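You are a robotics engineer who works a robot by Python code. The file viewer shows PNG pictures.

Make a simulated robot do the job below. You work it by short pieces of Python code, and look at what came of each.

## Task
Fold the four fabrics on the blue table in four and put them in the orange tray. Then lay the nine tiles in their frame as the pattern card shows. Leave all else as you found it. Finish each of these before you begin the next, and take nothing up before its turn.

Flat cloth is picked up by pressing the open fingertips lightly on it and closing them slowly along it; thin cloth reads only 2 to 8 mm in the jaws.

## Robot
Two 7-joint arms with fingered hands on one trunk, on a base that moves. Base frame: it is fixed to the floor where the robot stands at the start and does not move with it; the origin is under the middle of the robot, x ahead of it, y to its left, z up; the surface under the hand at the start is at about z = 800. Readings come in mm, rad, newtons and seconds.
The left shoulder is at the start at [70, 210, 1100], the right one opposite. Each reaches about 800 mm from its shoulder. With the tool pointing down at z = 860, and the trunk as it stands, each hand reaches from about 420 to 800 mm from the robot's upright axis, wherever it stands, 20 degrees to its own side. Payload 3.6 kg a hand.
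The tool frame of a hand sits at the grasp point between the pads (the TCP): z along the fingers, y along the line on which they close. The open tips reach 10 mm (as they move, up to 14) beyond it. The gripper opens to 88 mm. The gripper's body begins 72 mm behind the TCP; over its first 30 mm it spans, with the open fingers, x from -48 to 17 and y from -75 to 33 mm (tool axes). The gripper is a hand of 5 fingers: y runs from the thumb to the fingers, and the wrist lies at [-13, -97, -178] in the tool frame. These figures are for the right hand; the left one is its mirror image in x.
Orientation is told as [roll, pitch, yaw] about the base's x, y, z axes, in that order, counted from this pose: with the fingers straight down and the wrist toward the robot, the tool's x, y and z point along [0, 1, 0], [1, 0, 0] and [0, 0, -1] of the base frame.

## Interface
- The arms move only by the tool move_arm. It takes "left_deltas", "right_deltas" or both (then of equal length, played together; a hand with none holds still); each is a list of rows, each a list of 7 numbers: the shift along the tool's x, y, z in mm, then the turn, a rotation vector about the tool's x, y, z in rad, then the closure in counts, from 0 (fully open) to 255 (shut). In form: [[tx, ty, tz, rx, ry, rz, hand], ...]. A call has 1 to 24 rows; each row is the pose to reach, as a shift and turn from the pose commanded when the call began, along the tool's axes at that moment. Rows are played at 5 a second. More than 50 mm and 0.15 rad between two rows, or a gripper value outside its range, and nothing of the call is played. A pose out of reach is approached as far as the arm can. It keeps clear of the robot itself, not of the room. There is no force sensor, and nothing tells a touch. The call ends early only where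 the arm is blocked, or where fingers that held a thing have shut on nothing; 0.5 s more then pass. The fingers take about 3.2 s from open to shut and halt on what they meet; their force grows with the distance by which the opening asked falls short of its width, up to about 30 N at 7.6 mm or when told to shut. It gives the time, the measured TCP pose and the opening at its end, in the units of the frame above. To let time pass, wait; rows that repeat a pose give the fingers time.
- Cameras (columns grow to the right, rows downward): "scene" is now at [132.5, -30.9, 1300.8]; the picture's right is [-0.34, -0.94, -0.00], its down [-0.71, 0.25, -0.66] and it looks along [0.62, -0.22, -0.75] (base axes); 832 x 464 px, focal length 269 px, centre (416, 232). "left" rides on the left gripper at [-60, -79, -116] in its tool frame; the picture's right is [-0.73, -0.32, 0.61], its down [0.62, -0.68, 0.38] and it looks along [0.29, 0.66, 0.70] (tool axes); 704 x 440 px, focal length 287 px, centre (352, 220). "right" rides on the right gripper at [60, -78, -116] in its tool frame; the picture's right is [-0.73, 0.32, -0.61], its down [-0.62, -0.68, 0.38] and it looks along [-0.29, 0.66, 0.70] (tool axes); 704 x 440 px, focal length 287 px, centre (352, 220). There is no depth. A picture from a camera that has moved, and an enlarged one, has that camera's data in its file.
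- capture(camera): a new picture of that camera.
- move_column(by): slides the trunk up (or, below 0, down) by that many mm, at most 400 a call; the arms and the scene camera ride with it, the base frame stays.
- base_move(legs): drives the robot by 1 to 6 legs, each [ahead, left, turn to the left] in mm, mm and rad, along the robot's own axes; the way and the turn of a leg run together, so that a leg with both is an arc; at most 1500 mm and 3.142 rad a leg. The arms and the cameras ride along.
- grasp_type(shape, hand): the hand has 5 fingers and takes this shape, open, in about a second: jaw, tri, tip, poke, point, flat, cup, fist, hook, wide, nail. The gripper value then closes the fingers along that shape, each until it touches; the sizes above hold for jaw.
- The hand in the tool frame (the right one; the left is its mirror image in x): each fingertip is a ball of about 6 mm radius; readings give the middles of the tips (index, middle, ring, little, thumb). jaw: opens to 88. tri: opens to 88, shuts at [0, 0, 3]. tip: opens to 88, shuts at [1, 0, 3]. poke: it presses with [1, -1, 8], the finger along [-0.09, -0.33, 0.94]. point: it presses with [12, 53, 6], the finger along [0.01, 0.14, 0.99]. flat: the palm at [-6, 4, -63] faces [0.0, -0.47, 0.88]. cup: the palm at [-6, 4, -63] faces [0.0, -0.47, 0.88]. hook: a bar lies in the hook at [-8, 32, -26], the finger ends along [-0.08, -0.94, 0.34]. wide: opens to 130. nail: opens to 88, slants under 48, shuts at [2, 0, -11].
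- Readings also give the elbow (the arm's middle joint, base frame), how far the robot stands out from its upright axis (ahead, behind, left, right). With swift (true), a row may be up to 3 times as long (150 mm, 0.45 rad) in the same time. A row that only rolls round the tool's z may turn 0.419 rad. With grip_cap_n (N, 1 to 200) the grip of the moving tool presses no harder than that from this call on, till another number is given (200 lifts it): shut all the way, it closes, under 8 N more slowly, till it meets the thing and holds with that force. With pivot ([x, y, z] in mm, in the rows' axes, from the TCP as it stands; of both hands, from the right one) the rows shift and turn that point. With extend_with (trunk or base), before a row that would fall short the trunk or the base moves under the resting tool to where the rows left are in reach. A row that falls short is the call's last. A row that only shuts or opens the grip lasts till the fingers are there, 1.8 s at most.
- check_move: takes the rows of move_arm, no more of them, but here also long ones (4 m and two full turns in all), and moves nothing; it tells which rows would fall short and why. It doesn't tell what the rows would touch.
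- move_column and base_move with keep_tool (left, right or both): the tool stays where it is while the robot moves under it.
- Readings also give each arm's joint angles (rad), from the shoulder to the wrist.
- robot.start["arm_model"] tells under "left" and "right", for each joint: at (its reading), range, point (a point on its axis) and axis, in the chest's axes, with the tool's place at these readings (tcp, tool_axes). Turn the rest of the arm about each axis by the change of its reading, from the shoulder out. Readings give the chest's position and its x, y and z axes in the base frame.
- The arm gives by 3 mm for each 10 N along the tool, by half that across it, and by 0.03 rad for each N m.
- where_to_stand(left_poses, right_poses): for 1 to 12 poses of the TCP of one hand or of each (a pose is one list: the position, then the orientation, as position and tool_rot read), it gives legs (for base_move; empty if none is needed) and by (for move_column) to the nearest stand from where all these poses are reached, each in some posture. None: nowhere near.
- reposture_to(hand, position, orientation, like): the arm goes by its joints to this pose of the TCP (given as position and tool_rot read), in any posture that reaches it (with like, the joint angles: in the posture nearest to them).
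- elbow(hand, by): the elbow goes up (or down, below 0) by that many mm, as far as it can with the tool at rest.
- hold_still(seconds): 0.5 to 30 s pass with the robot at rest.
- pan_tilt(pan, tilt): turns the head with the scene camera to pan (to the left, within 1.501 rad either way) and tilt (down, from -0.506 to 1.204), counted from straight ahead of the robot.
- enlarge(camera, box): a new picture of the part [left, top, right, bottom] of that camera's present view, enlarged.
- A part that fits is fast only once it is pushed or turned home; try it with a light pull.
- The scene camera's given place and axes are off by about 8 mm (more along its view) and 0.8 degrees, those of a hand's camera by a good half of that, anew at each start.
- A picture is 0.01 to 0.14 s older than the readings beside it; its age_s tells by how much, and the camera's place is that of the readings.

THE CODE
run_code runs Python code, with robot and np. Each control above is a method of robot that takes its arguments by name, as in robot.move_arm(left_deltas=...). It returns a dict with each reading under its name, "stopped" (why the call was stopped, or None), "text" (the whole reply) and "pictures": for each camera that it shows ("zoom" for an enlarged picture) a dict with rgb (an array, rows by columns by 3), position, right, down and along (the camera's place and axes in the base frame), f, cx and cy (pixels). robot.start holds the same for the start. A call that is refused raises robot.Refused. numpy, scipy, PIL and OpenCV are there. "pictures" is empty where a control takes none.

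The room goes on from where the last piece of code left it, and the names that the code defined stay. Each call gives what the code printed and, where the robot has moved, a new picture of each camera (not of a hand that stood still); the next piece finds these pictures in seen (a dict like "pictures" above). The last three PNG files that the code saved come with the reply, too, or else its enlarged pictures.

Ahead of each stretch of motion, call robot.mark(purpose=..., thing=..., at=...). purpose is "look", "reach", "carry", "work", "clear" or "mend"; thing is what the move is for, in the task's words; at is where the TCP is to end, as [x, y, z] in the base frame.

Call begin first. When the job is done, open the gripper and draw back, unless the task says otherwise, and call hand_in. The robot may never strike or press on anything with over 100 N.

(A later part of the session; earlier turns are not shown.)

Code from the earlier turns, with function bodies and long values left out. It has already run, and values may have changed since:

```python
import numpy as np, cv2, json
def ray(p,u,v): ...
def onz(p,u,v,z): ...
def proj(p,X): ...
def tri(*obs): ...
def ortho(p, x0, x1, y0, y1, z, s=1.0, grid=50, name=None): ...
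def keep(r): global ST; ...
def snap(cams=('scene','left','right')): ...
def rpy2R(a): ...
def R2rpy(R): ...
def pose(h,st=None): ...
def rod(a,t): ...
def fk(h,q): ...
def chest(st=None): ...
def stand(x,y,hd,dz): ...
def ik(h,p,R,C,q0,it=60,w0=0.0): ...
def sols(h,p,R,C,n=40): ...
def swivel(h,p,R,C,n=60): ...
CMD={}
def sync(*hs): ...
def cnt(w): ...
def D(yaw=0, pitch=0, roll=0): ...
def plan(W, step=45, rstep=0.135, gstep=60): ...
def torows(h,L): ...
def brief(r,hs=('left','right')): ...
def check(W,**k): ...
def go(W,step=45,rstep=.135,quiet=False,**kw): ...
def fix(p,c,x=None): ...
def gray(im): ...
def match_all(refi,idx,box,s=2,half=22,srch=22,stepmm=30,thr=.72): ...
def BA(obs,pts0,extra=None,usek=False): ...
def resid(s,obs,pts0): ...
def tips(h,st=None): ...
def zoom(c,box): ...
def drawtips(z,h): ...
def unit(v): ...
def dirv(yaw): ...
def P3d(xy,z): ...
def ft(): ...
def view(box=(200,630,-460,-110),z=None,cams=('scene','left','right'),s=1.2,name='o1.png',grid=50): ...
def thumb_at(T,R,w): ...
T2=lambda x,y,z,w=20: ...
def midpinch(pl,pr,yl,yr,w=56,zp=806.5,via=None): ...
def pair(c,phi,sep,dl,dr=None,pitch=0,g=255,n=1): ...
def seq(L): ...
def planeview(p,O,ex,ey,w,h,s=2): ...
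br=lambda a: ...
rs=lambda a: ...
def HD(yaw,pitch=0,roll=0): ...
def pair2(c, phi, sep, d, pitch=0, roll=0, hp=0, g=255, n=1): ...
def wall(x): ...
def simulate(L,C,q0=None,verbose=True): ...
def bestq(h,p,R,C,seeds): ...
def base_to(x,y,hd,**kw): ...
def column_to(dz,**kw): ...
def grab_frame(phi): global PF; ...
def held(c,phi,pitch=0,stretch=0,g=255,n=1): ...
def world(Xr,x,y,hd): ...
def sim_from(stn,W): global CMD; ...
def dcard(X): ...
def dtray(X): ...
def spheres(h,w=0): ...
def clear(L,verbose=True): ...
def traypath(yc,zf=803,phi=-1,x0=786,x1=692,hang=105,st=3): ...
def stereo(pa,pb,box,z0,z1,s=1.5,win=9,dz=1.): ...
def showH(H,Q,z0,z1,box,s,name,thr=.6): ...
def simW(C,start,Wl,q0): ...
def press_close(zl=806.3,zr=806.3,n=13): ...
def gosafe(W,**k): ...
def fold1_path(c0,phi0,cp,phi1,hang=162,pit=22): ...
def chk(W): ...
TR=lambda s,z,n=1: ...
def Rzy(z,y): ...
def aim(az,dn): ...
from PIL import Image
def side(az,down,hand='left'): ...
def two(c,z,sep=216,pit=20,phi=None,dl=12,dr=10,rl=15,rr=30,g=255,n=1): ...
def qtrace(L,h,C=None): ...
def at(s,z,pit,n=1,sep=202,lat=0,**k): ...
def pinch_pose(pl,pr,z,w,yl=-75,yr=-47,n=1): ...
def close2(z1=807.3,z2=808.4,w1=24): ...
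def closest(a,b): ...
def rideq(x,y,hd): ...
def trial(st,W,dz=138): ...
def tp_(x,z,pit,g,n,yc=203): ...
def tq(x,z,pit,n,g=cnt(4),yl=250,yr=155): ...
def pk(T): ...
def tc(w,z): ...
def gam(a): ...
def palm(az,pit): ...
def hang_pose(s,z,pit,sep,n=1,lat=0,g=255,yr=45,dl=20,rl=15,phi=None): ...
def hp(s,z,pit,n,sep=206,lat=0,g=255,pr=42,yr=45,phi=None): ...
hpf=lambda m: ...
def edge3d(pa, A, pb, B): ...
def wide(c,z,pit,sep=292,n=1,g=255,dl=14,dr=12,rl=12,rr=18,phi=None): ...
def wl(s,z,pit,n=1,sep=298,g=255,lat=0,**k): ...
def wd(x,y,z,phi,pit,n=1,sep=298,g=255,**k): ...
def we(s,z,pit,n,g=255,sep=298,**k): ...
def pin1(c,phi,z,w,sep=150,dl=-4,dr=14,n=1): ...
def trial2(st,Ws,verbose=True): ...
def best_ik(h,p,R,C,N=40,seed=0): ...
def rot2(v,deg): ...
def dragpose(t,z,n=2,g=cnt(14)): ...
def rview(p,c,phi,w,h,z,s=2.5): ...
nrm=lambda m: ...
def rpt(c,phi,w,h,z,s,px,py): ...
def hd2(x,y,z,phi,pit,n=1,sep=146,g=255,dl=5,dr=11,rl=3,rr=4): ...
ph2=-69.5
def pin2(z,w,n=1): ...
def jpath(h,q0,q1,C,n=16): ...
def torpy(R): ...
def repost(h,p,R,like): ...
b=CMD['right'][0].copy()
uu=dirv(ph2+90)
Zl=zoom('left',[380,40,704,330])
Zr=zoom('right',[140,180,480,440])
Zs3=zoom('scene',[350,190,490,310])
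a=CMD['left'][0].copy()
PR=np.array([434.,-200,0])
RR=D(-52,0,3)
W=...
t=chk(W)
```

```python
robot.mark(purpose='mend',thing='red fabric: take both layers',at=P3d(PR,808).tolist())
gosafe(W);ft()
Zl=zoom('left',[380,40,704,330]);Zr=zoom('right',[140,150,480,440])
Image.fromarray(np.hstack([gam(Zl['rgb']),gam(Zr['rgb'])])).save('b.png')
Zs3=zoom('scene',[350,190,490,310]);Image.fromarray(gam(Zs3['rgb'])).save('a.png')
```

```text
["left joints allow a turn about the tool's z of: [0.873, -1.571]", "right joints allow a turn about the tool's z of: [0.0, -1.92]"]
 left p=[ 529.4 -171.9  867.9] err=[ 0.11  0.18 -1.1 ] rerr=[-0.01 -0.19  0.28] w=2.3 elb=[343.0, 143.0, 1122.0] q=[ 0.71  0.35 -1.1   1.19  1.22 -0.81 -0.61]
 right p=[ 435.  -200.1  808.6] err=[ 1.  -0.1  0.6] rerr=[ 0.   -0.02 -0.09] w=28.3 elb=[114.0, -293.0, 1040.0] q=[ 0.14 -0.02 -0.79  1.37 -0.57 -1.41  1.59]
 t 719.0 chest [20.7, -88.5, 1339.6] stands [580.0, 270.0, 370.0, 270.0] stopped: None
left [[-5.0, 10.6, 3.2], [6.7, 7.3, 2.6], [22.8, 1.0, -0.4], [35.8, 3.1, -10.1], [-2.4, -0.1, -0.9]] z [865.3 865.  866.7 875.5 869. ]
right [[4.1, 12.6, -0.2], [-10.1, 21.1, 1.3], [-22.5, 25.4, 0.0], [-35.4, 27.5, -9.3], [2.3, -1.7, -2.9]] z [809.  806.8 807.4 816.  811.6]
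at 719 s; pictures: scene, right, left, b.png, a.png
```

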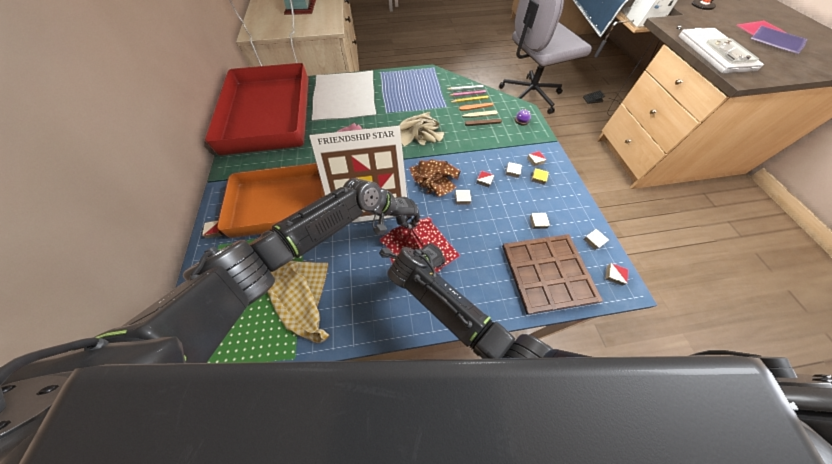

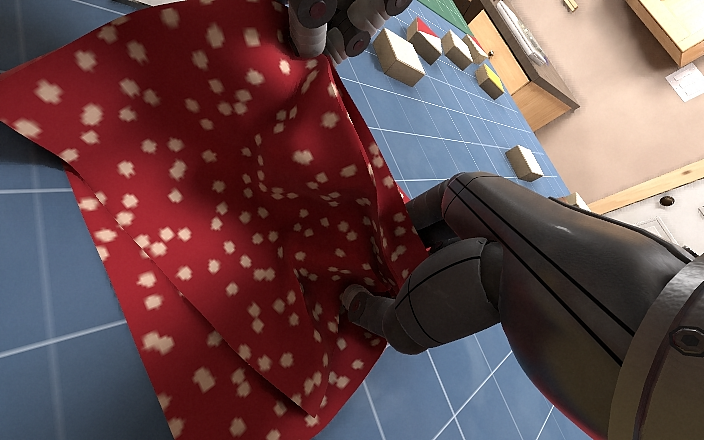

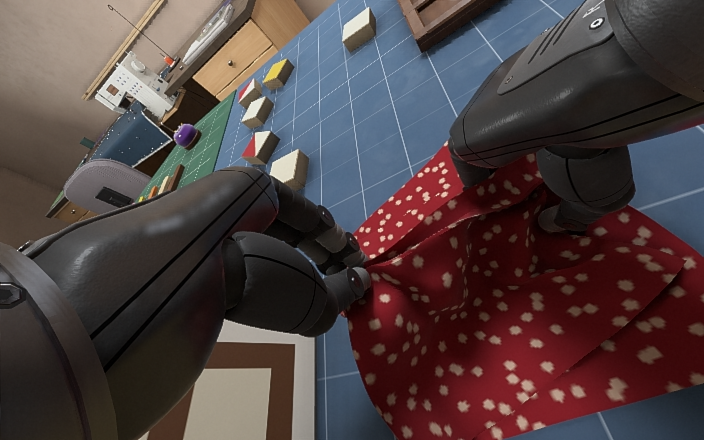

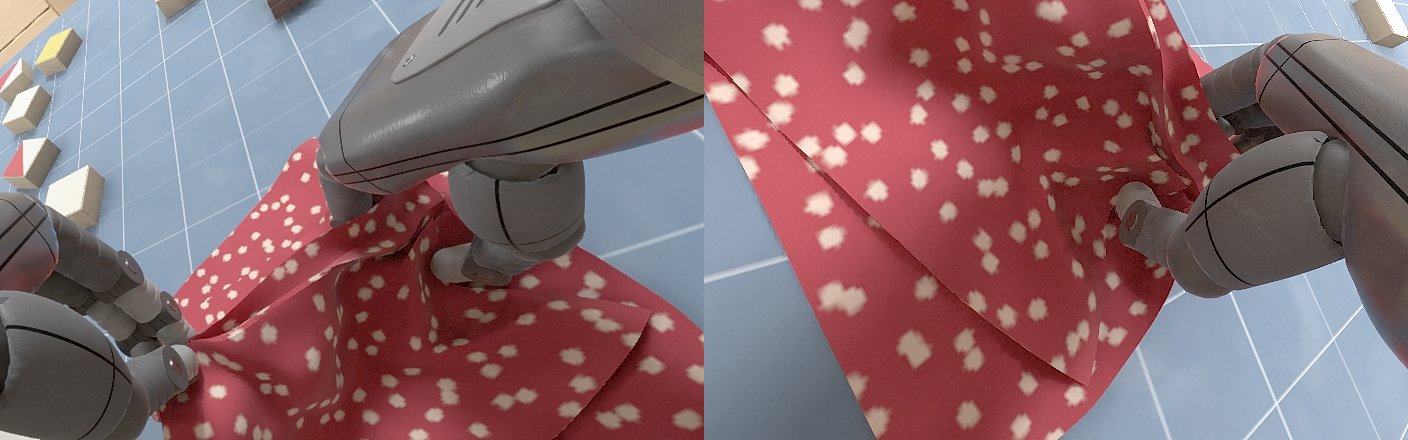

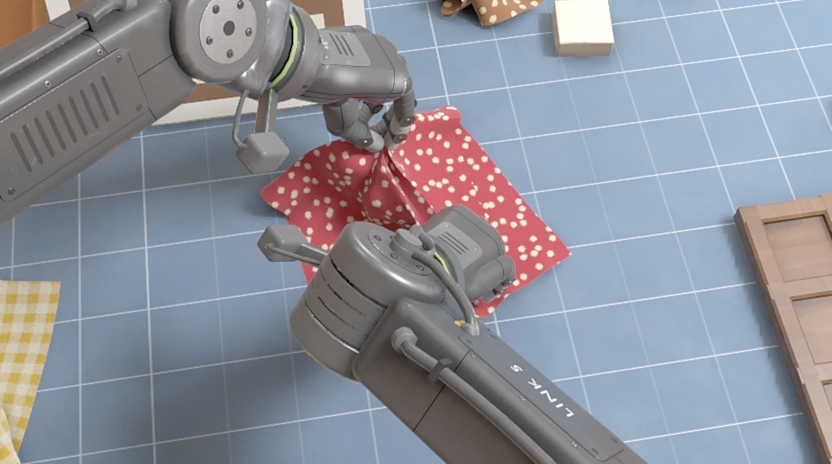

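```python
a=CMD['left'][0].copy()
W={'left':[(a,None,255,1),(a,None,255,1),(a+[0,0,10],None,255,4)],
   'right':[(P3d(PR,812),None,cnt(86),1),(P3d(PR,813),None,cnt(86),1),(P3d(PR+[-22,-8,0],862),D(-47,0,3),cnt(86),4)]}
gosafe(W);ft()
Zl=zoom('left',[380,40,704,330]);Zr=zoom('right',[60,100,480,440])
Image.fromarray(np.hstack([gam(Zl['rgb']),gam(Zr['rgb'])])).save('b.png')
Zs3=zoom('scene',[350,190,490,310]);Image.fromarray(gam(Zs3['rgb'])).save('a.png')
```

```text
["left joints allow a turn about the tool's z of: [0.873, -1.571]", "right joints allow a turn about the tool's z of: [0.0, -4.712]"]
 left p=[ 529.  -171.3  878.3] err=[-0.29  0.78 -0.7 ] rerr=[-0.01 -0.19  0.28] w=2.3 elb=[344.0, 148.0, 1125.0] q=[ 0.72  0.36 -1.1   1.24  1.21 -0.83 -0.57]
 right p=[ 412.  -208.2  860.8] err=[ 0.  -0.2 -1.2] rerr=[0.22 0.09 0.11] w=80.1 elb=[59.0, -268.0, 1034.0] q=[-0.07 -0.09 -0.6   1.69 -0.69 -1.41  1.25]
 t 721.7 chest [20.9, -88.6, 1339.5] stands [580.0, 270.0, 380.0, 270.0] stopped: None
left [[-5.0, 10.6, 3.2], [6.7, 7.3, 2.6], [22.8, 1.0, -0.4], [35.8, 3.1, -10.1], [-2.4, -0.1, -0.9]] z [875.7 875.4 877.1 885.9 879.4]
right [[5.2, 48.2, 2.1], [-8.8, 48.9, 3.4], [-22.7, 49.3, 0.8], [-36.5, 44.6, -13.9], [0.1, -48.4, 0.9]] z [858.8 856.7 858.6 872.5 860.1]
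at 722 s; pictures: scene, right, left, b.png, a.png
```

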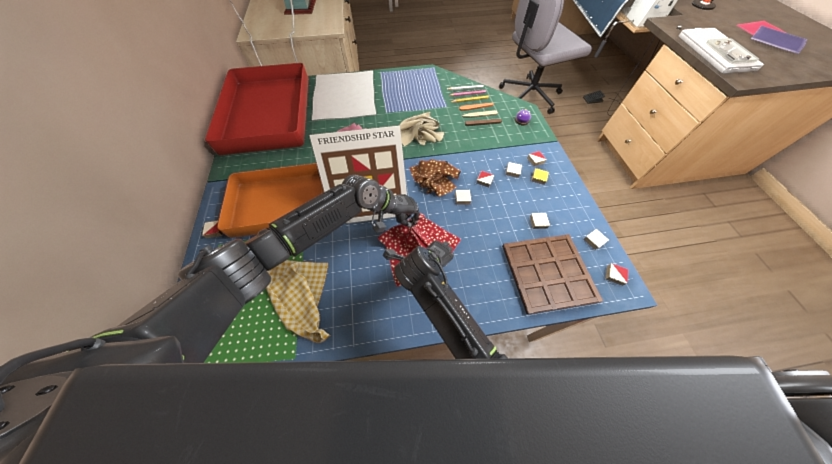

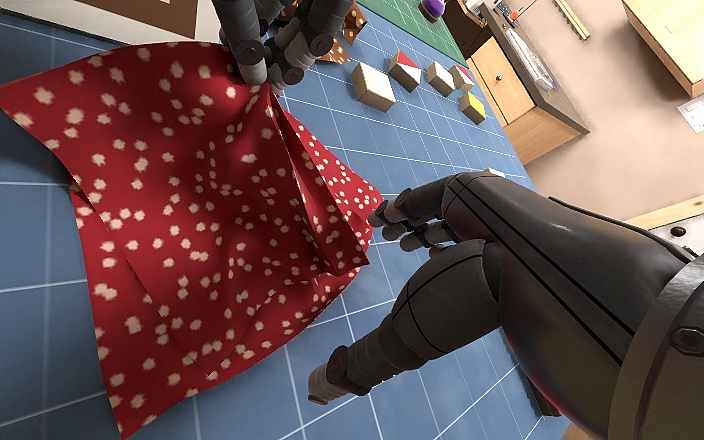

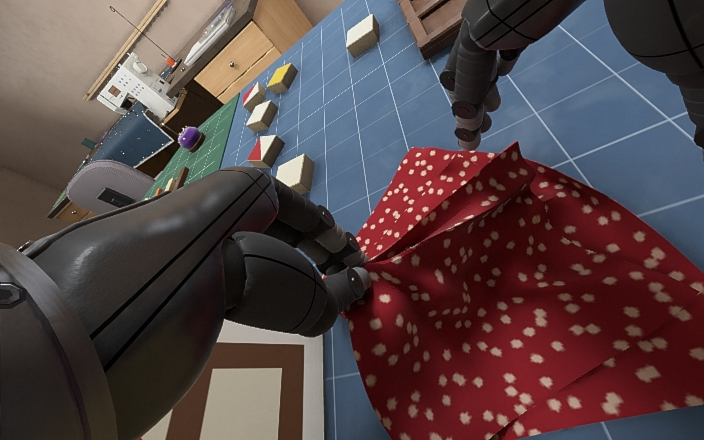

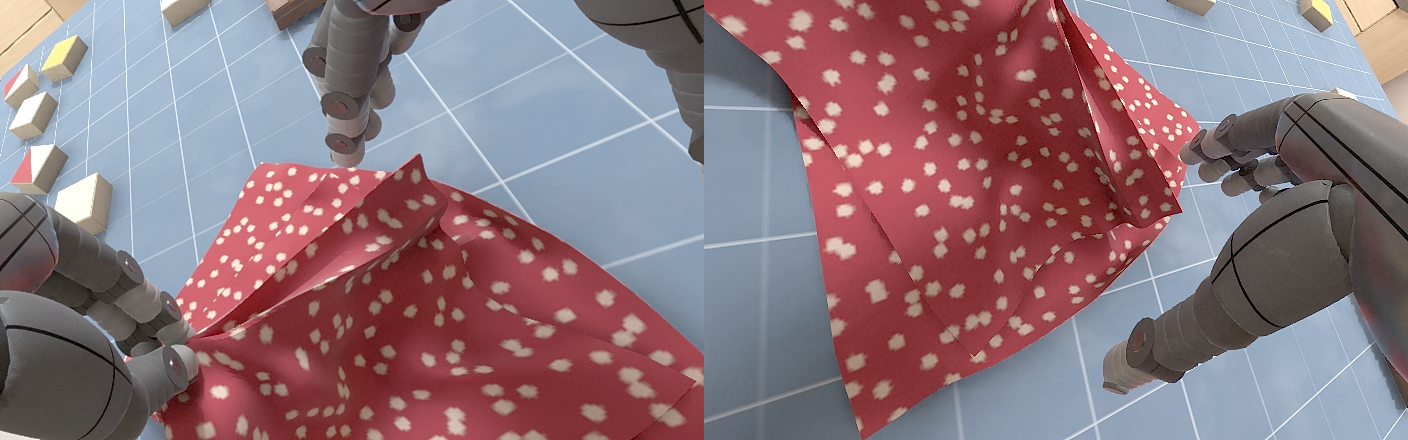

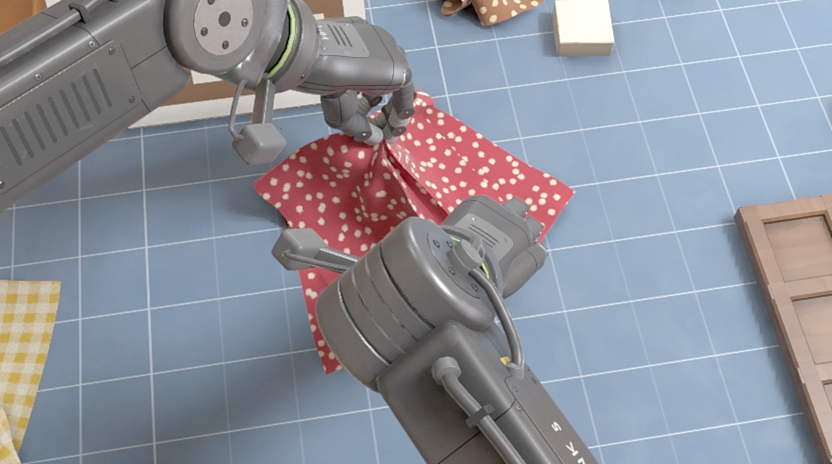

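```python
NLb=onz(Zr,160,438,802);NRb=onz(Zl,261,163,803);print(NLb.round(),NRb.round(),onz(Zs3,575,188,802).round(),onz(Zs3,328,374,802).round())
E1=edge3d(Zl,[(320,168),(380,172),(440,182),(500,208),(560,243),(620,284),(700,352)],Zr,[(494,128),(484,165),(474,200),(455,235),(425,272),(380,310),(320,348),(250,380),(160,438)])
print(tri((Zl,421,154),(Zr,478,212)))
pts=np.vstack([NRb,E1,NLb]);sl=np.r_[0,np.cumsum(np.linalg.norm(np.diff(pts,axis=0),axis=1))];print(sl.round())
Mb=np.array([np.interp(sl[-1]/2,sl,pts[:,i]) for i in range(3)]);print(Mb.round())
```

```text
[ 385. -105.  802.] [ 489. -324.  803.] [ 491. -325.  802.] [ 382. -107.  802.]
(320, 168) [ 460. -278.  820.] [0.0, 0.0] [486. 159.]
(380, 172) [ 437. -259.  818.] [0.0, 0.0] [475. 198.]
(440, 182) [ 421. -233.  825.] [0.0, 0.0] [458. 229.]
(500, 208) [ 408. -215.  818.] [0.1, 0.1] [431. 264.]
(560, 243) [ 400. -193.  815.] [0.2, 0.2] [397. 296.]
(620, 284) [ 395. -172.  815.] [0.1, 0.1] [357. 324.]
(700, 352) [ 392. -146.  815.] [0.1, 0.1] [296. 359.]
(array([ 424.21, -236.08,  842.17]), [0.9, 0.9])
[  0.  57.  87. 118. 142. 165. 186. 212. 256.]
[ 415. -226.  822.]
at 722 s; pictures: none, as the robot has not moved
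```

```python
az=26;dz_=dirv(az);RS=D(az,50,0);w=56
def TS(s,z,n,w=w,R=RS): return (thumb_at(P3d(Mb+dz_*s,z),R,w),R,cnt(w),n)
a=CMD['left'][0].copy()
W={'right':[((370,-240,880),D(-5,25,0),cnt(w),4),TS(-32,828,4),TS(-26,809,2),TS(26,809,5)],
   'left':[(a+[0,0,6],None,255,4),(a+[0,0,12],None,255,4),(None,None,255,2),(None,None,255,5)]}
L=plan(W);print(chk(W));simulate(L,chest());clear(L)
p_,R_,g_=L['right'][-1];s=spheres('right',w);X=s[:,:3]@R_.T+p_;print((X[:,2]-s[:,3]).round()[16:]);print(p_.round())
```

```text
every row is in reach
right err 0.0 margin 0.07 wall 585 q [ 0.24  0.47 -1.17  1.25 -2.23 -0.6   2.8 ] elbow end [ 102. -435. 1065.]
left err 0.0 margin 0.57 wall 272 q [ 0.73  0.38 -1.1   1.27  1.19 -0.84 -0.53] elbow end [ 348.  153. 1128.]
{'right': {'card': 134, 'tray': 303, 'wall': 586}, 'left': {'card': 75, 'tray': 211, 'wall': 497}, 'hands': 43}
[800. 808. 818. 835. 862. 862. 841. 829. 822. 832. 850.]
[ 456. -206.  837.]
at 722 s; pictures: scene
```

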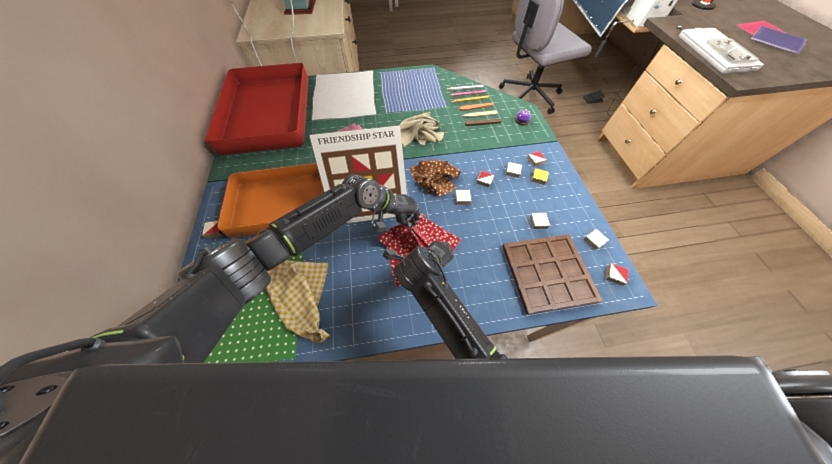

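```python
robot.mark(purpose='mend',thing='red fabric: take both layers',at=p_.tolist())
gosafe({h:W[h][:3] for h in W});ft()
Zl=zoom('left',[380,40,704,330]);Zr=zoom('right',[160,160,480,440])
Image.fromarray(np.hstack([gam(Zl['rgb']),gam(Zr['rgb'])])).save('b.png')
```

```text
["left joints allow a turn about the tool's z of: [0.873, -1.396]", "right joints allow a turn about the tool's z of: [2.618, -2.443]"]
 right p=[ 409.1 -228.6  835.7] err=[-0.53 -0.23 -1.27] rerr=[-0.02  0.01 -0.01] w=57.1 elb=[69.0, -464.0, 1075.0] q=[ 0.15  0.59 -1.19  1.37 -2.19 -0.67  2.75]
 left p=[ 529.4 -172.7  889.9] err=[ 0.11 -0.62 -1.1 ] rerr=[ 0.1  -0.19  0.27] w=2.3 elb=[346.0, 152.0, 1128.0] q=[ 0.72  0.38 -1.09  1.27  1.2  -0.85 -0.54]
 t 725.8 chest [21.1, -89.8, 1340.0] stands [580.0, 270.0, 380.0, 440.0] stopped: None
left [[-5.0, 10.6, 3.2], [6.7, 7.3, 2.6], [22.8, 1.0, -0.4], [35.8, 3.1, -10.1], [-2.4, -0.1, -0.9]] z [887.3 887.  888.7 897.5 891. ]
right [[5.3, 33.6, 4.2], [-9.5, 34.0, 2.5], [-23.8, 35.7, 0.0], [-35.5, 33.8, -11.0], [0.2, -34.3, 2.8]] z [858.7 860.1 863.1 868.7 807.6]
at 726 s; pictures: scene, right, left, b.png
```

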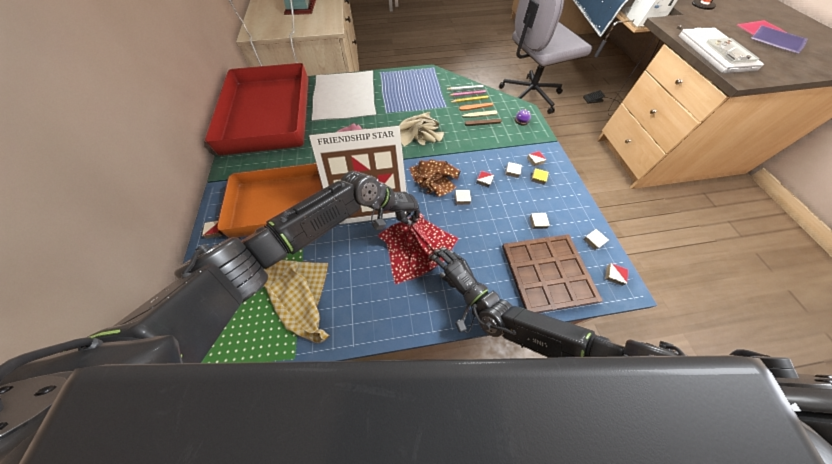

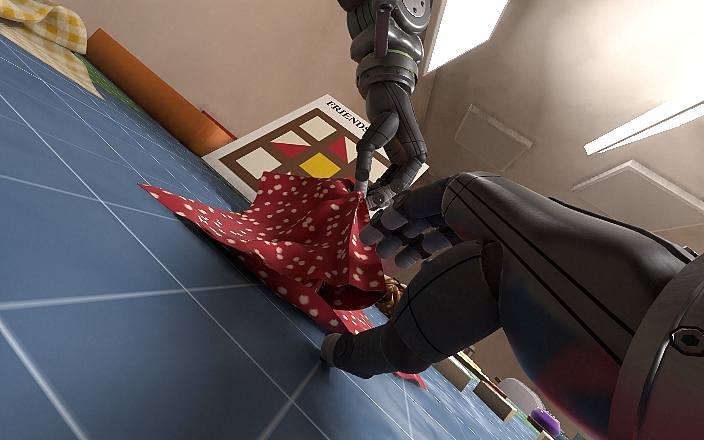

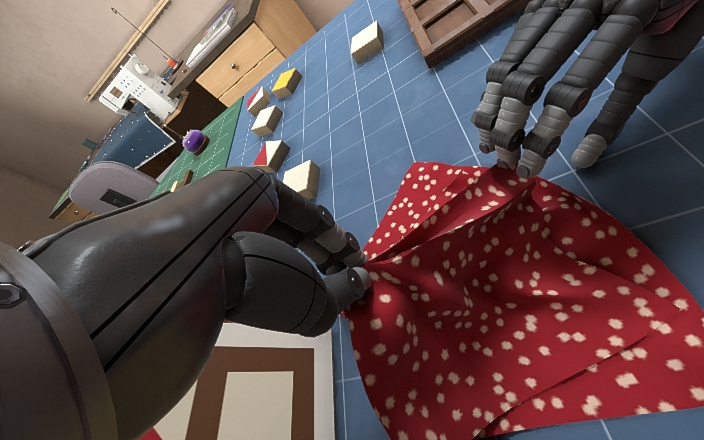

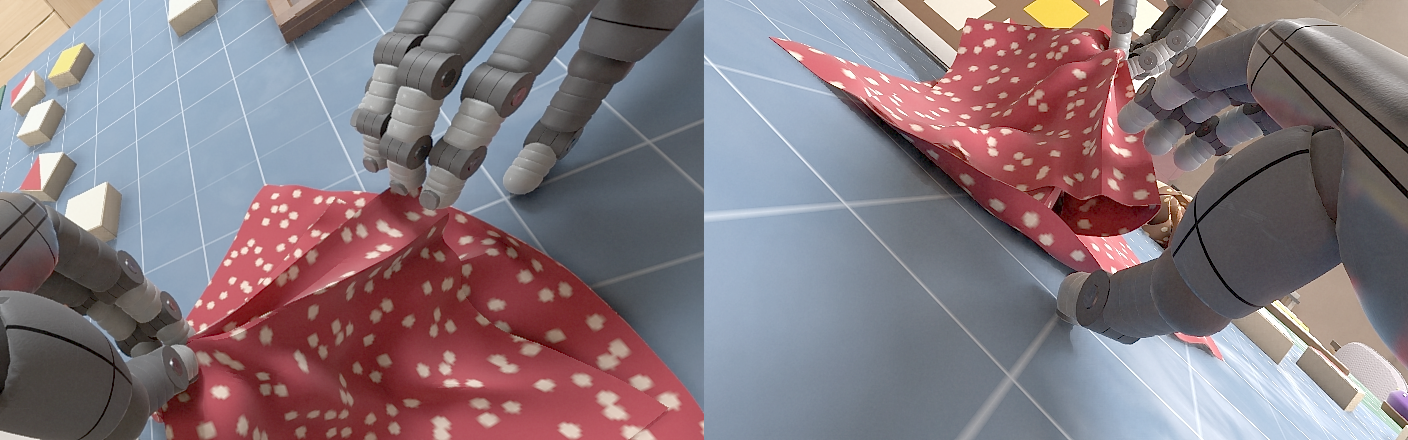

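```python
Zr2=zoom('right',[230,240,390,370]);Image.fromarray(gam(Zr2['rgb'])).save('a.png')
E1=edge3d(Zr,[(200,135),(230,158),(260,185),(300,218),(330,240),(360,260),(378,268)],Zl,[(380,193),(450,207),(490,228),(540,258),(600,305),(660,365),(704,425)])
print(tips('right')[4])
```

```text
(200, 135) [ 395. -161.  804.] [0.1, 0.1] [637. 342.]
(230, 158) [ 396. -174.  805.] [0.1, 0.1] [606. 311.]
(260, 185) [ 399. -187.  805.] [0.0, 0.0] [575. 286.]
(300, 218) [ 402. -203.  804.] [0.1, 0.1] [537. 256.]
(330, 240) [ 406. -215.  805.] [0.1, 0.1] [509. 239.]
(360, 260) [ 411. -227.  805.] [0.1, 0.1] [482. 224.]
(378, 268) [ 414. -234.  806.] [0.1, 0.1] [465. 215.]
[ 391.13 -237.14  807.62]
at 726 s; pictures: a.png
```

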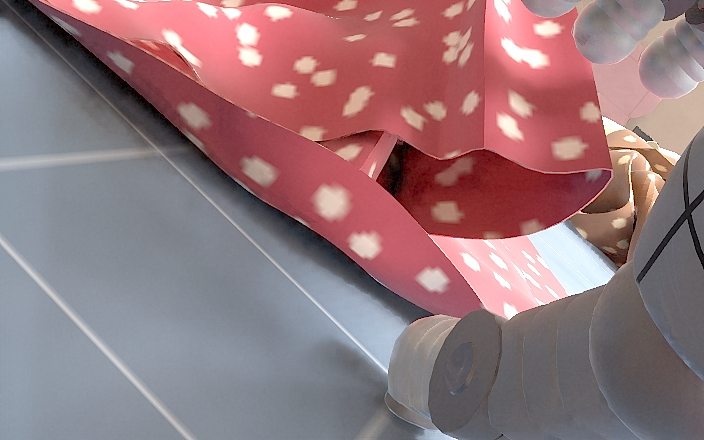

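```python
a=CMD['left'][0].copy();b=CMD['right'][0].copy()
robot.mark(purpose='mend',thing='red fabric: slide its free edges over the rim',at=(a+[-235,0,-26]).tolist())
go({'left':[(a+[0,0,-26],None,255,3)],'right':[(b+[-38,-12,14],None,None,3)]},quiet=True)
base_to(-198,-88,-11);print({h:CMD[h][0].round() for h in CMD});ft()
Zl=zoom('left',[380,40,704,400]);Zr=zoom('right',[100,130,480,440])
Image.fromarray(np.hstack([gam(Zl['rgb']),gam(Zr['rgb'])])).save('b.png')
Zs3=zoom('scene',[350,190,490,310]);Image.fromarray(gam(Zs3['rgb'])).save('a.png')
```

```text
["left joints allow a turn about the tool's z of: [0.698, -1.571]", "right joints allow a turn about the tool's z of: [2.967, -4.014]"]
base [-200.8, -88.4, -0.191] stands [580.0, 270.0, 370.0, 460.0] None
{'left': array([ 316., -171.,  864.]), 'right': array([ 158., -239.,  849.])}
left [[-5.0, 10.6, 3.2], [6.7, 7.3, 2.6], [22.8, 1.0, -0.4], [35.8, 3.1, -10.1], [-2.4, -0.1, -0.9]] z [861.  860.7 862.5 871.4 864.7]
right [[5.3, 33.6, 4.2], [-9.5, 34.0, 2.5], [-23.8, 35.7, 0.0], [-35.5, 33.8, -11.0], [0.2, -34.3, 2.8]] z [872.  873.4 876.4 882.  820.9]
at 729 s; pictures: scene, right, left, b.png, a.png
```

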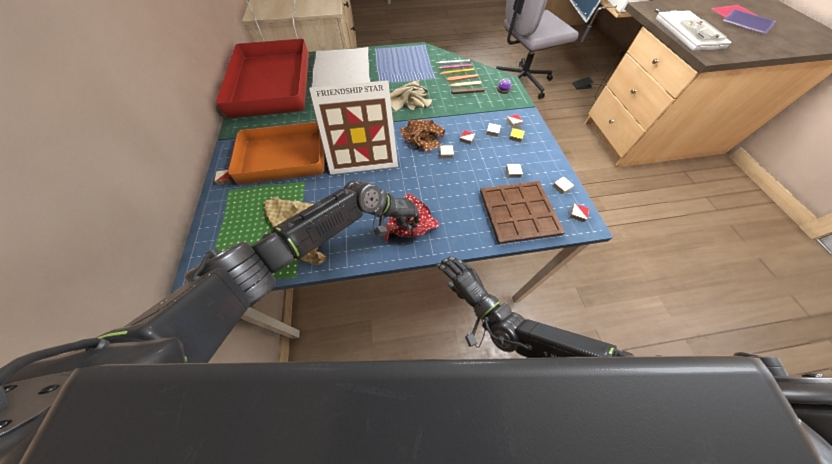

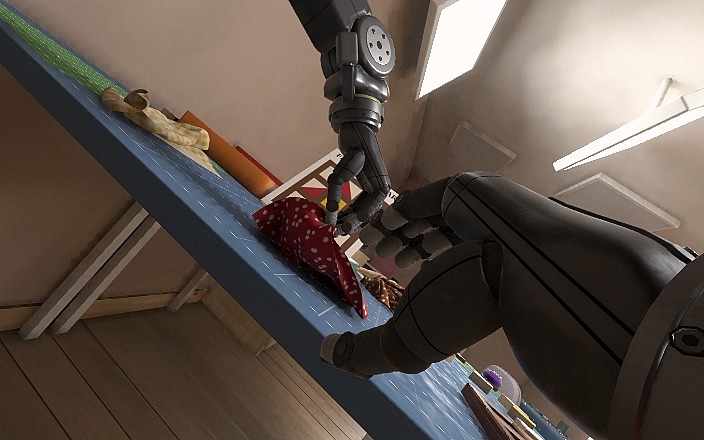

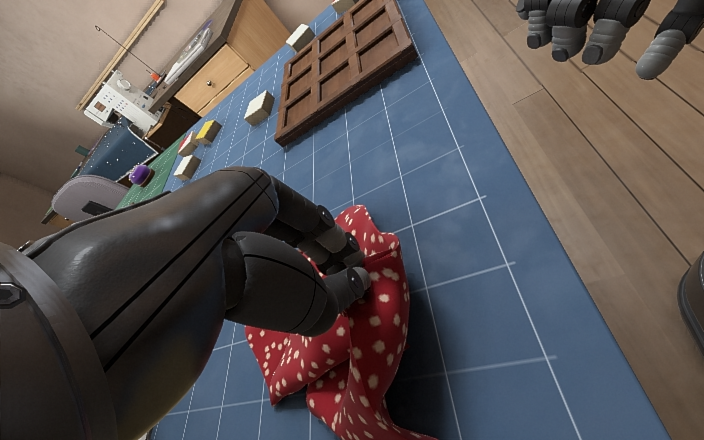

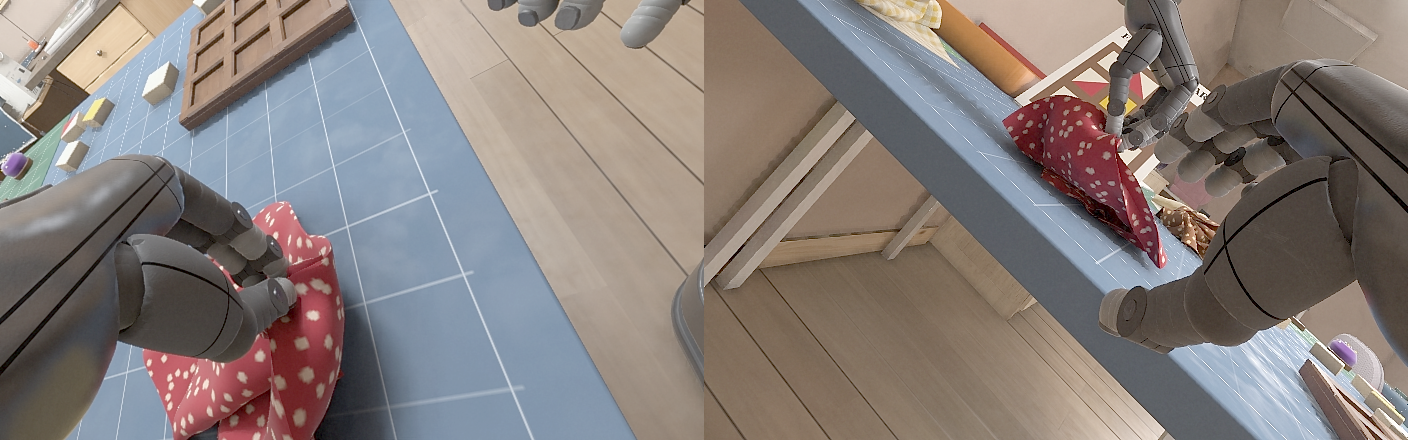

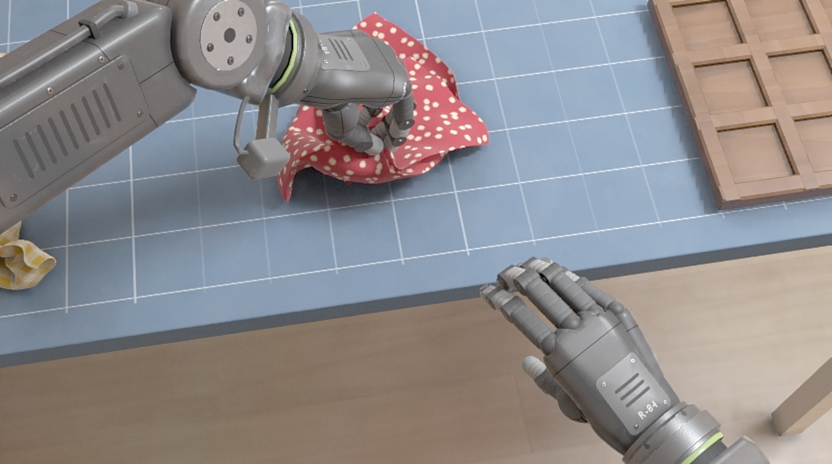

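```python
robot.mark(purpose='mend',thing='red fabric: let it hang',at=[350,-140,1040])
RLh=D(-62,18,-8)
W={'left':[((345,-168,910),D(-74,4,-4),255,3),((365,-160,980),D(-68,12,-6),255,4),((365,-150,1045),RLh,255,4)],
   'right':[((150,-270,880),D(26,45,0),cnt(56),3),((190,-300,910),D(20,45,0),cnt(56),4),((230,-300,930),D(24,48,0),cnt(56),4)]}
t=chk(W);print(t);clear(plan(W))
gosafe(W);ft()
Zs3=zoom('scene',[350,130,490,260]);Image.fromarray(gam(Zs3['rgb'])).save('a.png')
```

```text
every row is in reach
{'left': {'card': 251, 'tray': 333, 'wall': 438}, 'right': {'card': 395, 'tray': 528, 'wall': 722}, 'hands': 140}
["left joints allow a turn about the tool's z of: [1.396, -1.222]", "right joints allow a turn about the tool's z of: [2.269, -1.92]"]
 left p=[ 363.7 -149.5 1045.8] err=[-1.3  0.5  0.8] rerr=[-0.22  0.1   0.02] w=2.3 elb=[131.0, 215.0, 1152.0] q=[ 0.73  0.58 -0.85  1.62  1.23 -0.81 -0.25]
 right p=[ 229.3 -300.1  930.3] err=[-0.7 -0.1  0.3] rerr=[ 0.1  -0.07 -0.2 ] w=57.2 elb=[-159.0, -529.0, 1126.0] q=[ 0.16  0.86 -1.01  1.74 -1.93 -0.42  2.62]
 t 732.9 chest [-193.3, -89.2, 1340.0] stands [610.0, 270.0, 440.0, 500.0] stopped: None
left [[-5.0, 10.6, 3.2], [6.7, 7.3, 2.6], [22.8, 1.0, -0.4], [35.8, 3.1, -10.1], [-2.4, -0.1, -0.9]] z [1046.8 1044.8 1043.5 1051.6 1046.9]
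right [[5.3, 33.6, 4.2], [-9.5, 34.0, 2.5], [-23.8, 35.7, 0.0], [-35.5, 33.8, -11.0], [0.2, -34.3, 2.8]] z [952.4 953.9 956.9 962.9 903. ]
at 733 s; pictures: scene, right, left, a.png
```

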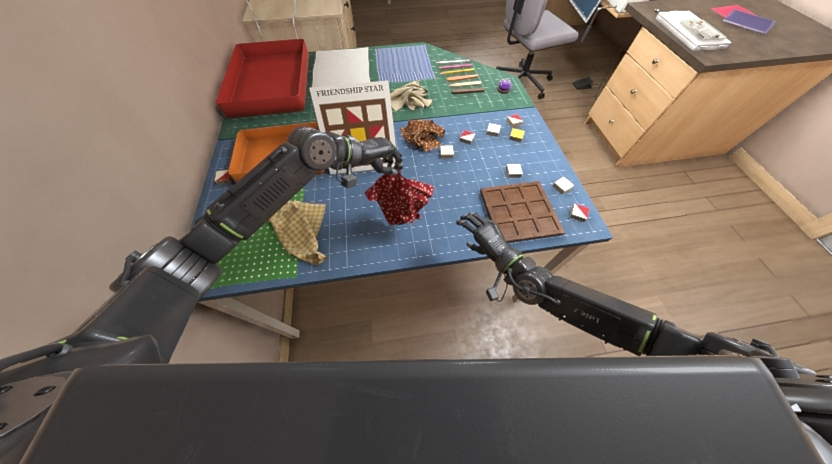

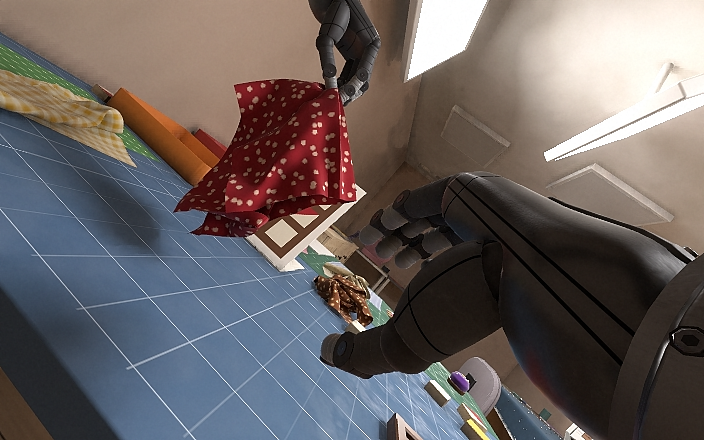

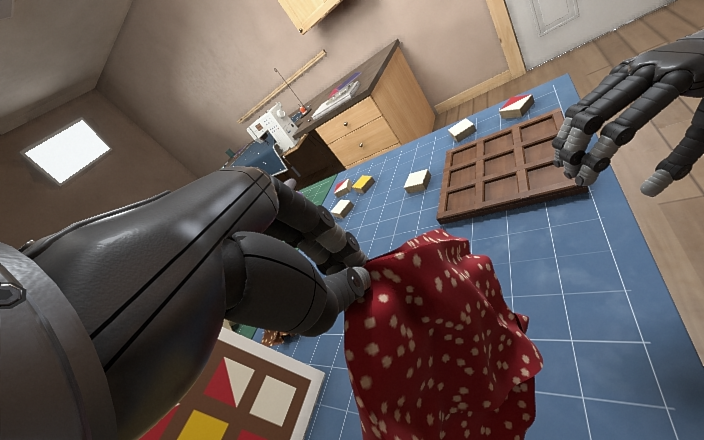

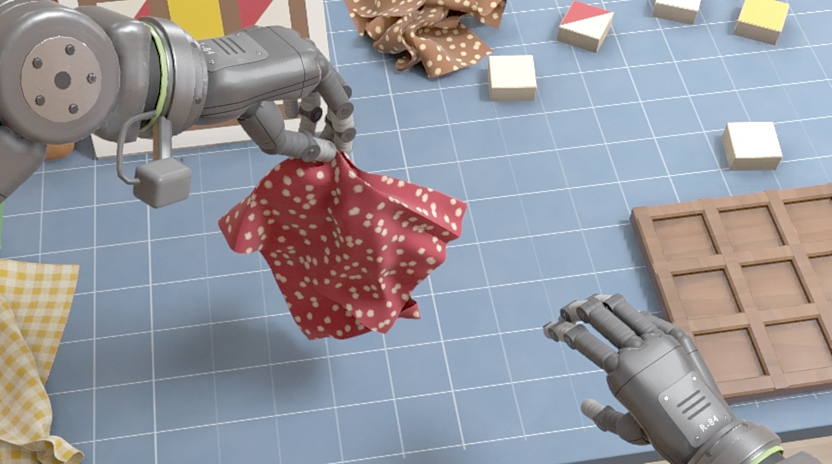

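```python
RLh=D(-66,10,-8)
W={'left':[((240,-160,1045),RLh,255,6),((140,-160,1035),RLh,255,6),((135,-160,930),RLh,255,5),((160,-160,858),D(-70,5,-5),255,4),((235,-160,842),D(-72,2,2),255,6),((315,-160,838),D(-74,0,6),255,8)],
   'right':[((170,-380,930),D(35,48,0),cnt(56),6),((110,-380,910),D(38,50,0),cnt(56),6),((110,-380,880),D(38,52,0),cnt(56),5),((110,-370,860),D(38,52,0),cnt(56),4),((110,-350,860),D(38,52,0),cnt(56),6),((110,-320,860),D(36,52,0),cnt(56),8)]}
t=chk(W);print(t);clear(plan(W));simulate(plan(W),chest())
```

```text
every row is in reach
{'left': {'card': 258, 'tray': 351, 'wall': 443}, 'right': {'card': 407, 'tray': 544, 'wall': 784}, 'hands': 158}
left err 0.0 margin 0.19 wall 181 q [ 0.71  0.38 -1.27  1.24  0.95 -0.62 -0.36] elbow end [ 127.  155. 1122.]
right err 0.0 margin 0.03 wall 844 q [ 0.8   0.82 -2.35  1.46 -1.8  -1.29  2.81] elbow end [ -61. -541. 1170.]
at 733 s; pictures: scene
```

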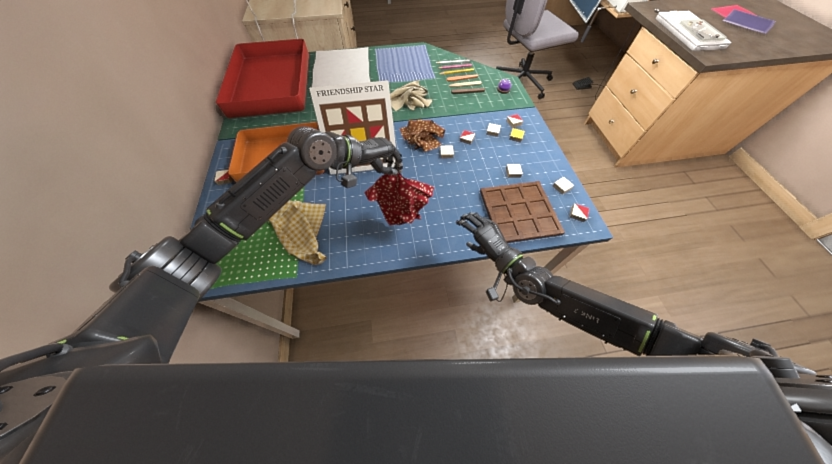

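```python
W['right']=[((175,-390,915),D(22,46,0),cnt(56),6)]+[(None,None,None,w_[3]) for w_ in W['left'][1:]]
robot.mark(purpose='mend',thing='red fabric: draw it on over the rim',at=[315,-160,838])
gosafe(W);ft()
Zs3=zoom('scene',[350,200,490,300]);Image.fromarray(gam(Zs3['rgb'])).save('a.png')
```

```text
["left joints allow a turn about the tool's z of: [4.538, -1.396]", "right joints allow a turn about the tool's z of: [2.443, -1.571]"]
["left joints allow a turn about the tool's z of: [1.047, -1.745]", "right joints allow a turn about the tool's z of: [2.443, -1.571]"]
 left p=[ 314.3 -159.8  838.9] err=[-0.7  0.2  0.9] rerr=[-0.12  0.19  0.01] w=2.1 elb=[123.0, 158.0, 1122.0] q=[ 0.7   0.39 -1.26  1.26  0.94 -0.62 -0.35]
 right p=[ 173.8 -389.9  914.9] err=[-1.2  0.1 -0.1] rerr=[-0.12 -0.05  0.16] w=57.2 elb=[-184.0, -570.0, 1180.0] q=[ 0.13  1.09 -1.11  1.7  -2.05 -0.64  2.88]
 t 741.4 chest [-193.8, -89.7, 1340.8] stands [560.0, 270.0, 380.0, 540.0] stopped: None
left [[-5.0, 10.6, 3.2], [6.7, 7.3, 2.6], [22.8, 1.0, -0.4], [35.8, 3.1, -10.1], [-2.4, -0.1, -0.9]] z [835.2 837.1 841.8 852.8 839.5]
right [[5.3, 33.6, 4.2], [-9.5, 34.0, 2.5], [-23.8, 35.7, 0.0], [-35.5, 33.8, -11.0], [0.2, -34.3, 2.8]] z [936.2 937.7 940.6 946.8 888.2]
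at 741 s; pictures: scene, right, left, a.png
```

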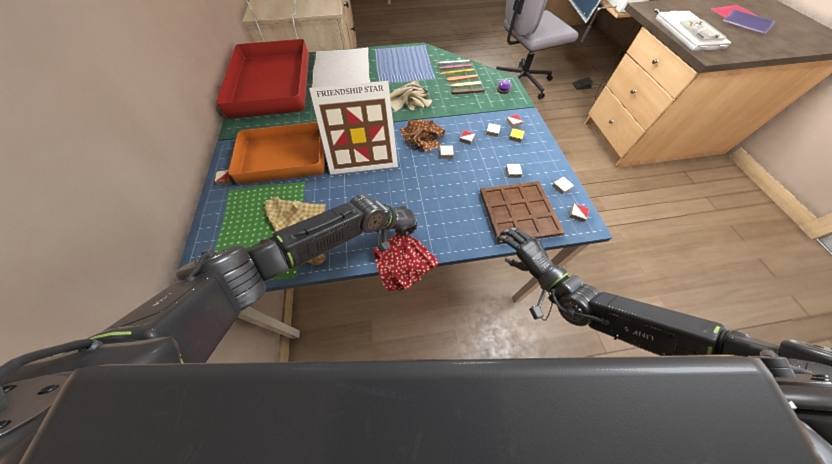

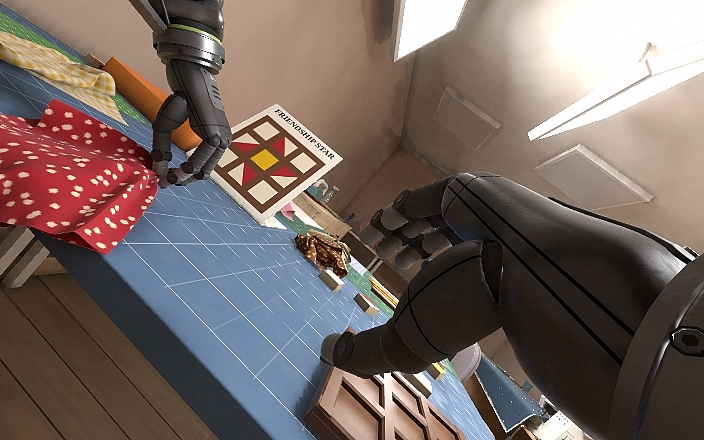

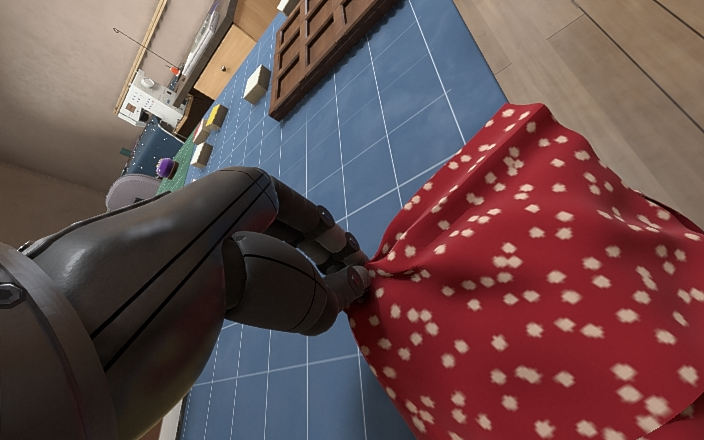

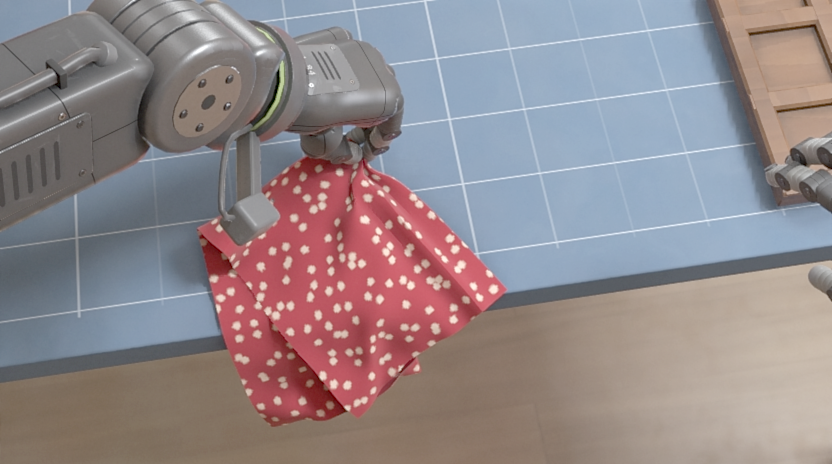

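```python
Zr=zoom('right',[0,130,200,290]);Zl=zoom('left',[400,60,640,240])
Image.fromarray(np.hstack([gam(Zl['rgb']),gam(Zr['rgb'])])).save('b.png')
pr_=fix(seen['right'],'right');pl_=fix(seen['left'],'left')
print(tri((pr_,105,255),(pl_,507,103),(Zs3,507,291)))
print(tri((pr_,53,99),(Zs3,200,232)))
```

```text
(array([ 214.58, -241.04,  799.92]), [0.5, 0.7, 0.3])
(array([274.19, -56.94, 834.2 ]), [3.9, 3.9])
at 742 s; pictures: b.png
```

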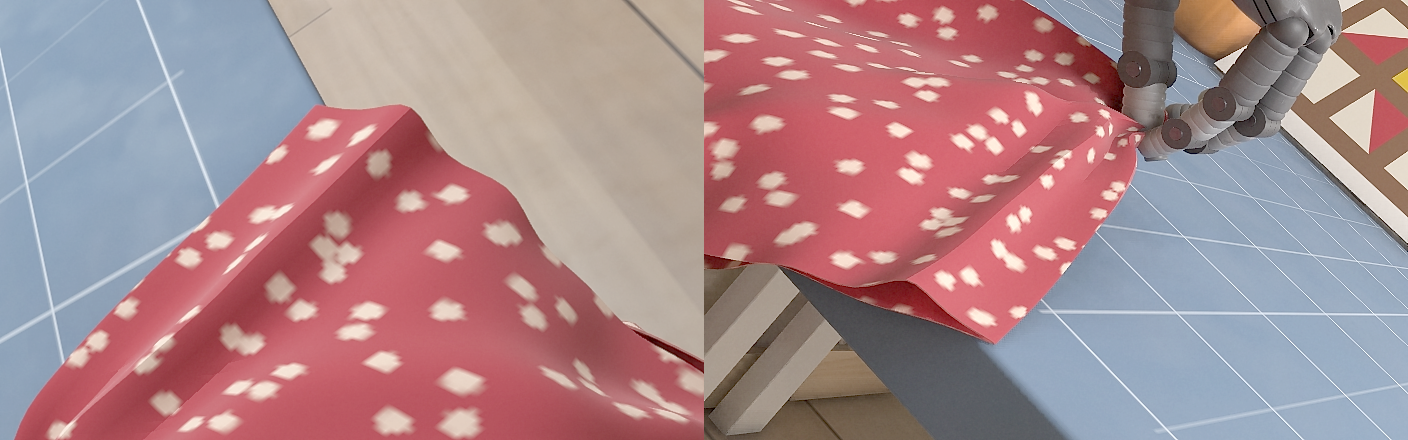

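```python
W={'left':[((305,-155,900),D(-70,4,-2),255,3),((310,-140,1000),D(-66,14,-6),255,5),((340,-120,1075),D(-62,20,-8),255,4)],
   'right':[((180,-385,930),None,None,3),((220,-365,970),D(30,48,10),cnt(56),5),((250,-345,1000),D(36,50,16),cnt(56),4)]}
t=chk(W);print(t);clear(plan(W))
robot.mark(purpose='mend',thing='red fabric: let it hang',at=[340,-120,1075])
gosafe(W);ft()
Zs3=zoom('scene',[340,120,480,250]);Image.fromarray(gam(Zs3['rgb'])).save('a.png')
```

```text
right hand would fall short: row 6, 7, 8, 9, 10, 11, 12 (row 6: joint 7 at its end (1 is at the shoulder); short by 6.0 mm and 0.035 rad; another post
{'left': {'card': 265, 'tray': 354, 'wall': 405}, 'right': {'card': 415, 'tray': 563, 'wall': 812}, 'hands': 195}
['right hand out of reach, approached as far as the arm can: row 6 (row 6: joint 7 at its end (1 is at the shoulder); short by 6.0 mm and 0.035 rad)', "left joints allow a turn about the tool's z of: [2.094, -1.222]", "right joints allow a turn about the tool's z of: [2.618, -1.571]"]
STOP in call 0
 left p=[ 306.3 -145.4  960.6] err=[ -33.7  -25.4 -114.4] rerr=[10.58  2.36  4.73] w=2.1 elb=[125.0, 228.0, 1155.0] q=[ 0.74  0.64 -1.14  1.66  1.12 -0.7  -0.18]
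 right p=[ 199.6 -375.3  950.6] err=[-50.4 -30.3 -49.4] rerr=[  1.68 -18.53   6.94] w=57.2 elb=[-123.0, -589.0, 1224.0] q=[ 0.72  1.15 -1.73  1.72 -1.96 -0.73  3.01]
 t 743.8 chest [-193.4, -89.5, 1340.6] stands [560.0, 270.0, 450.0, 550.0] stopped: None
-> stopped
left [[-5.0, 10.6, 3.2], [6.7, 7.3, 2.6], [22.8, 1.0, -0.4], [35.8, 3.1, -10.1], [-2.4, -0.1, -0.9]] z [959.6 958.8 959.6 968.6 961.6]
right [[5.3, 33.6, 4.2], [-9.5, 34.0, 2.5], [-23.8, 35.7, 0.0], [-35.5, 33.8, -11.0], [0.2, -34.3, 2.8]] z [972.7 973.3 975.4 980.8 923.6]
at 744 s; pictures: scene, right, left, a.png
```

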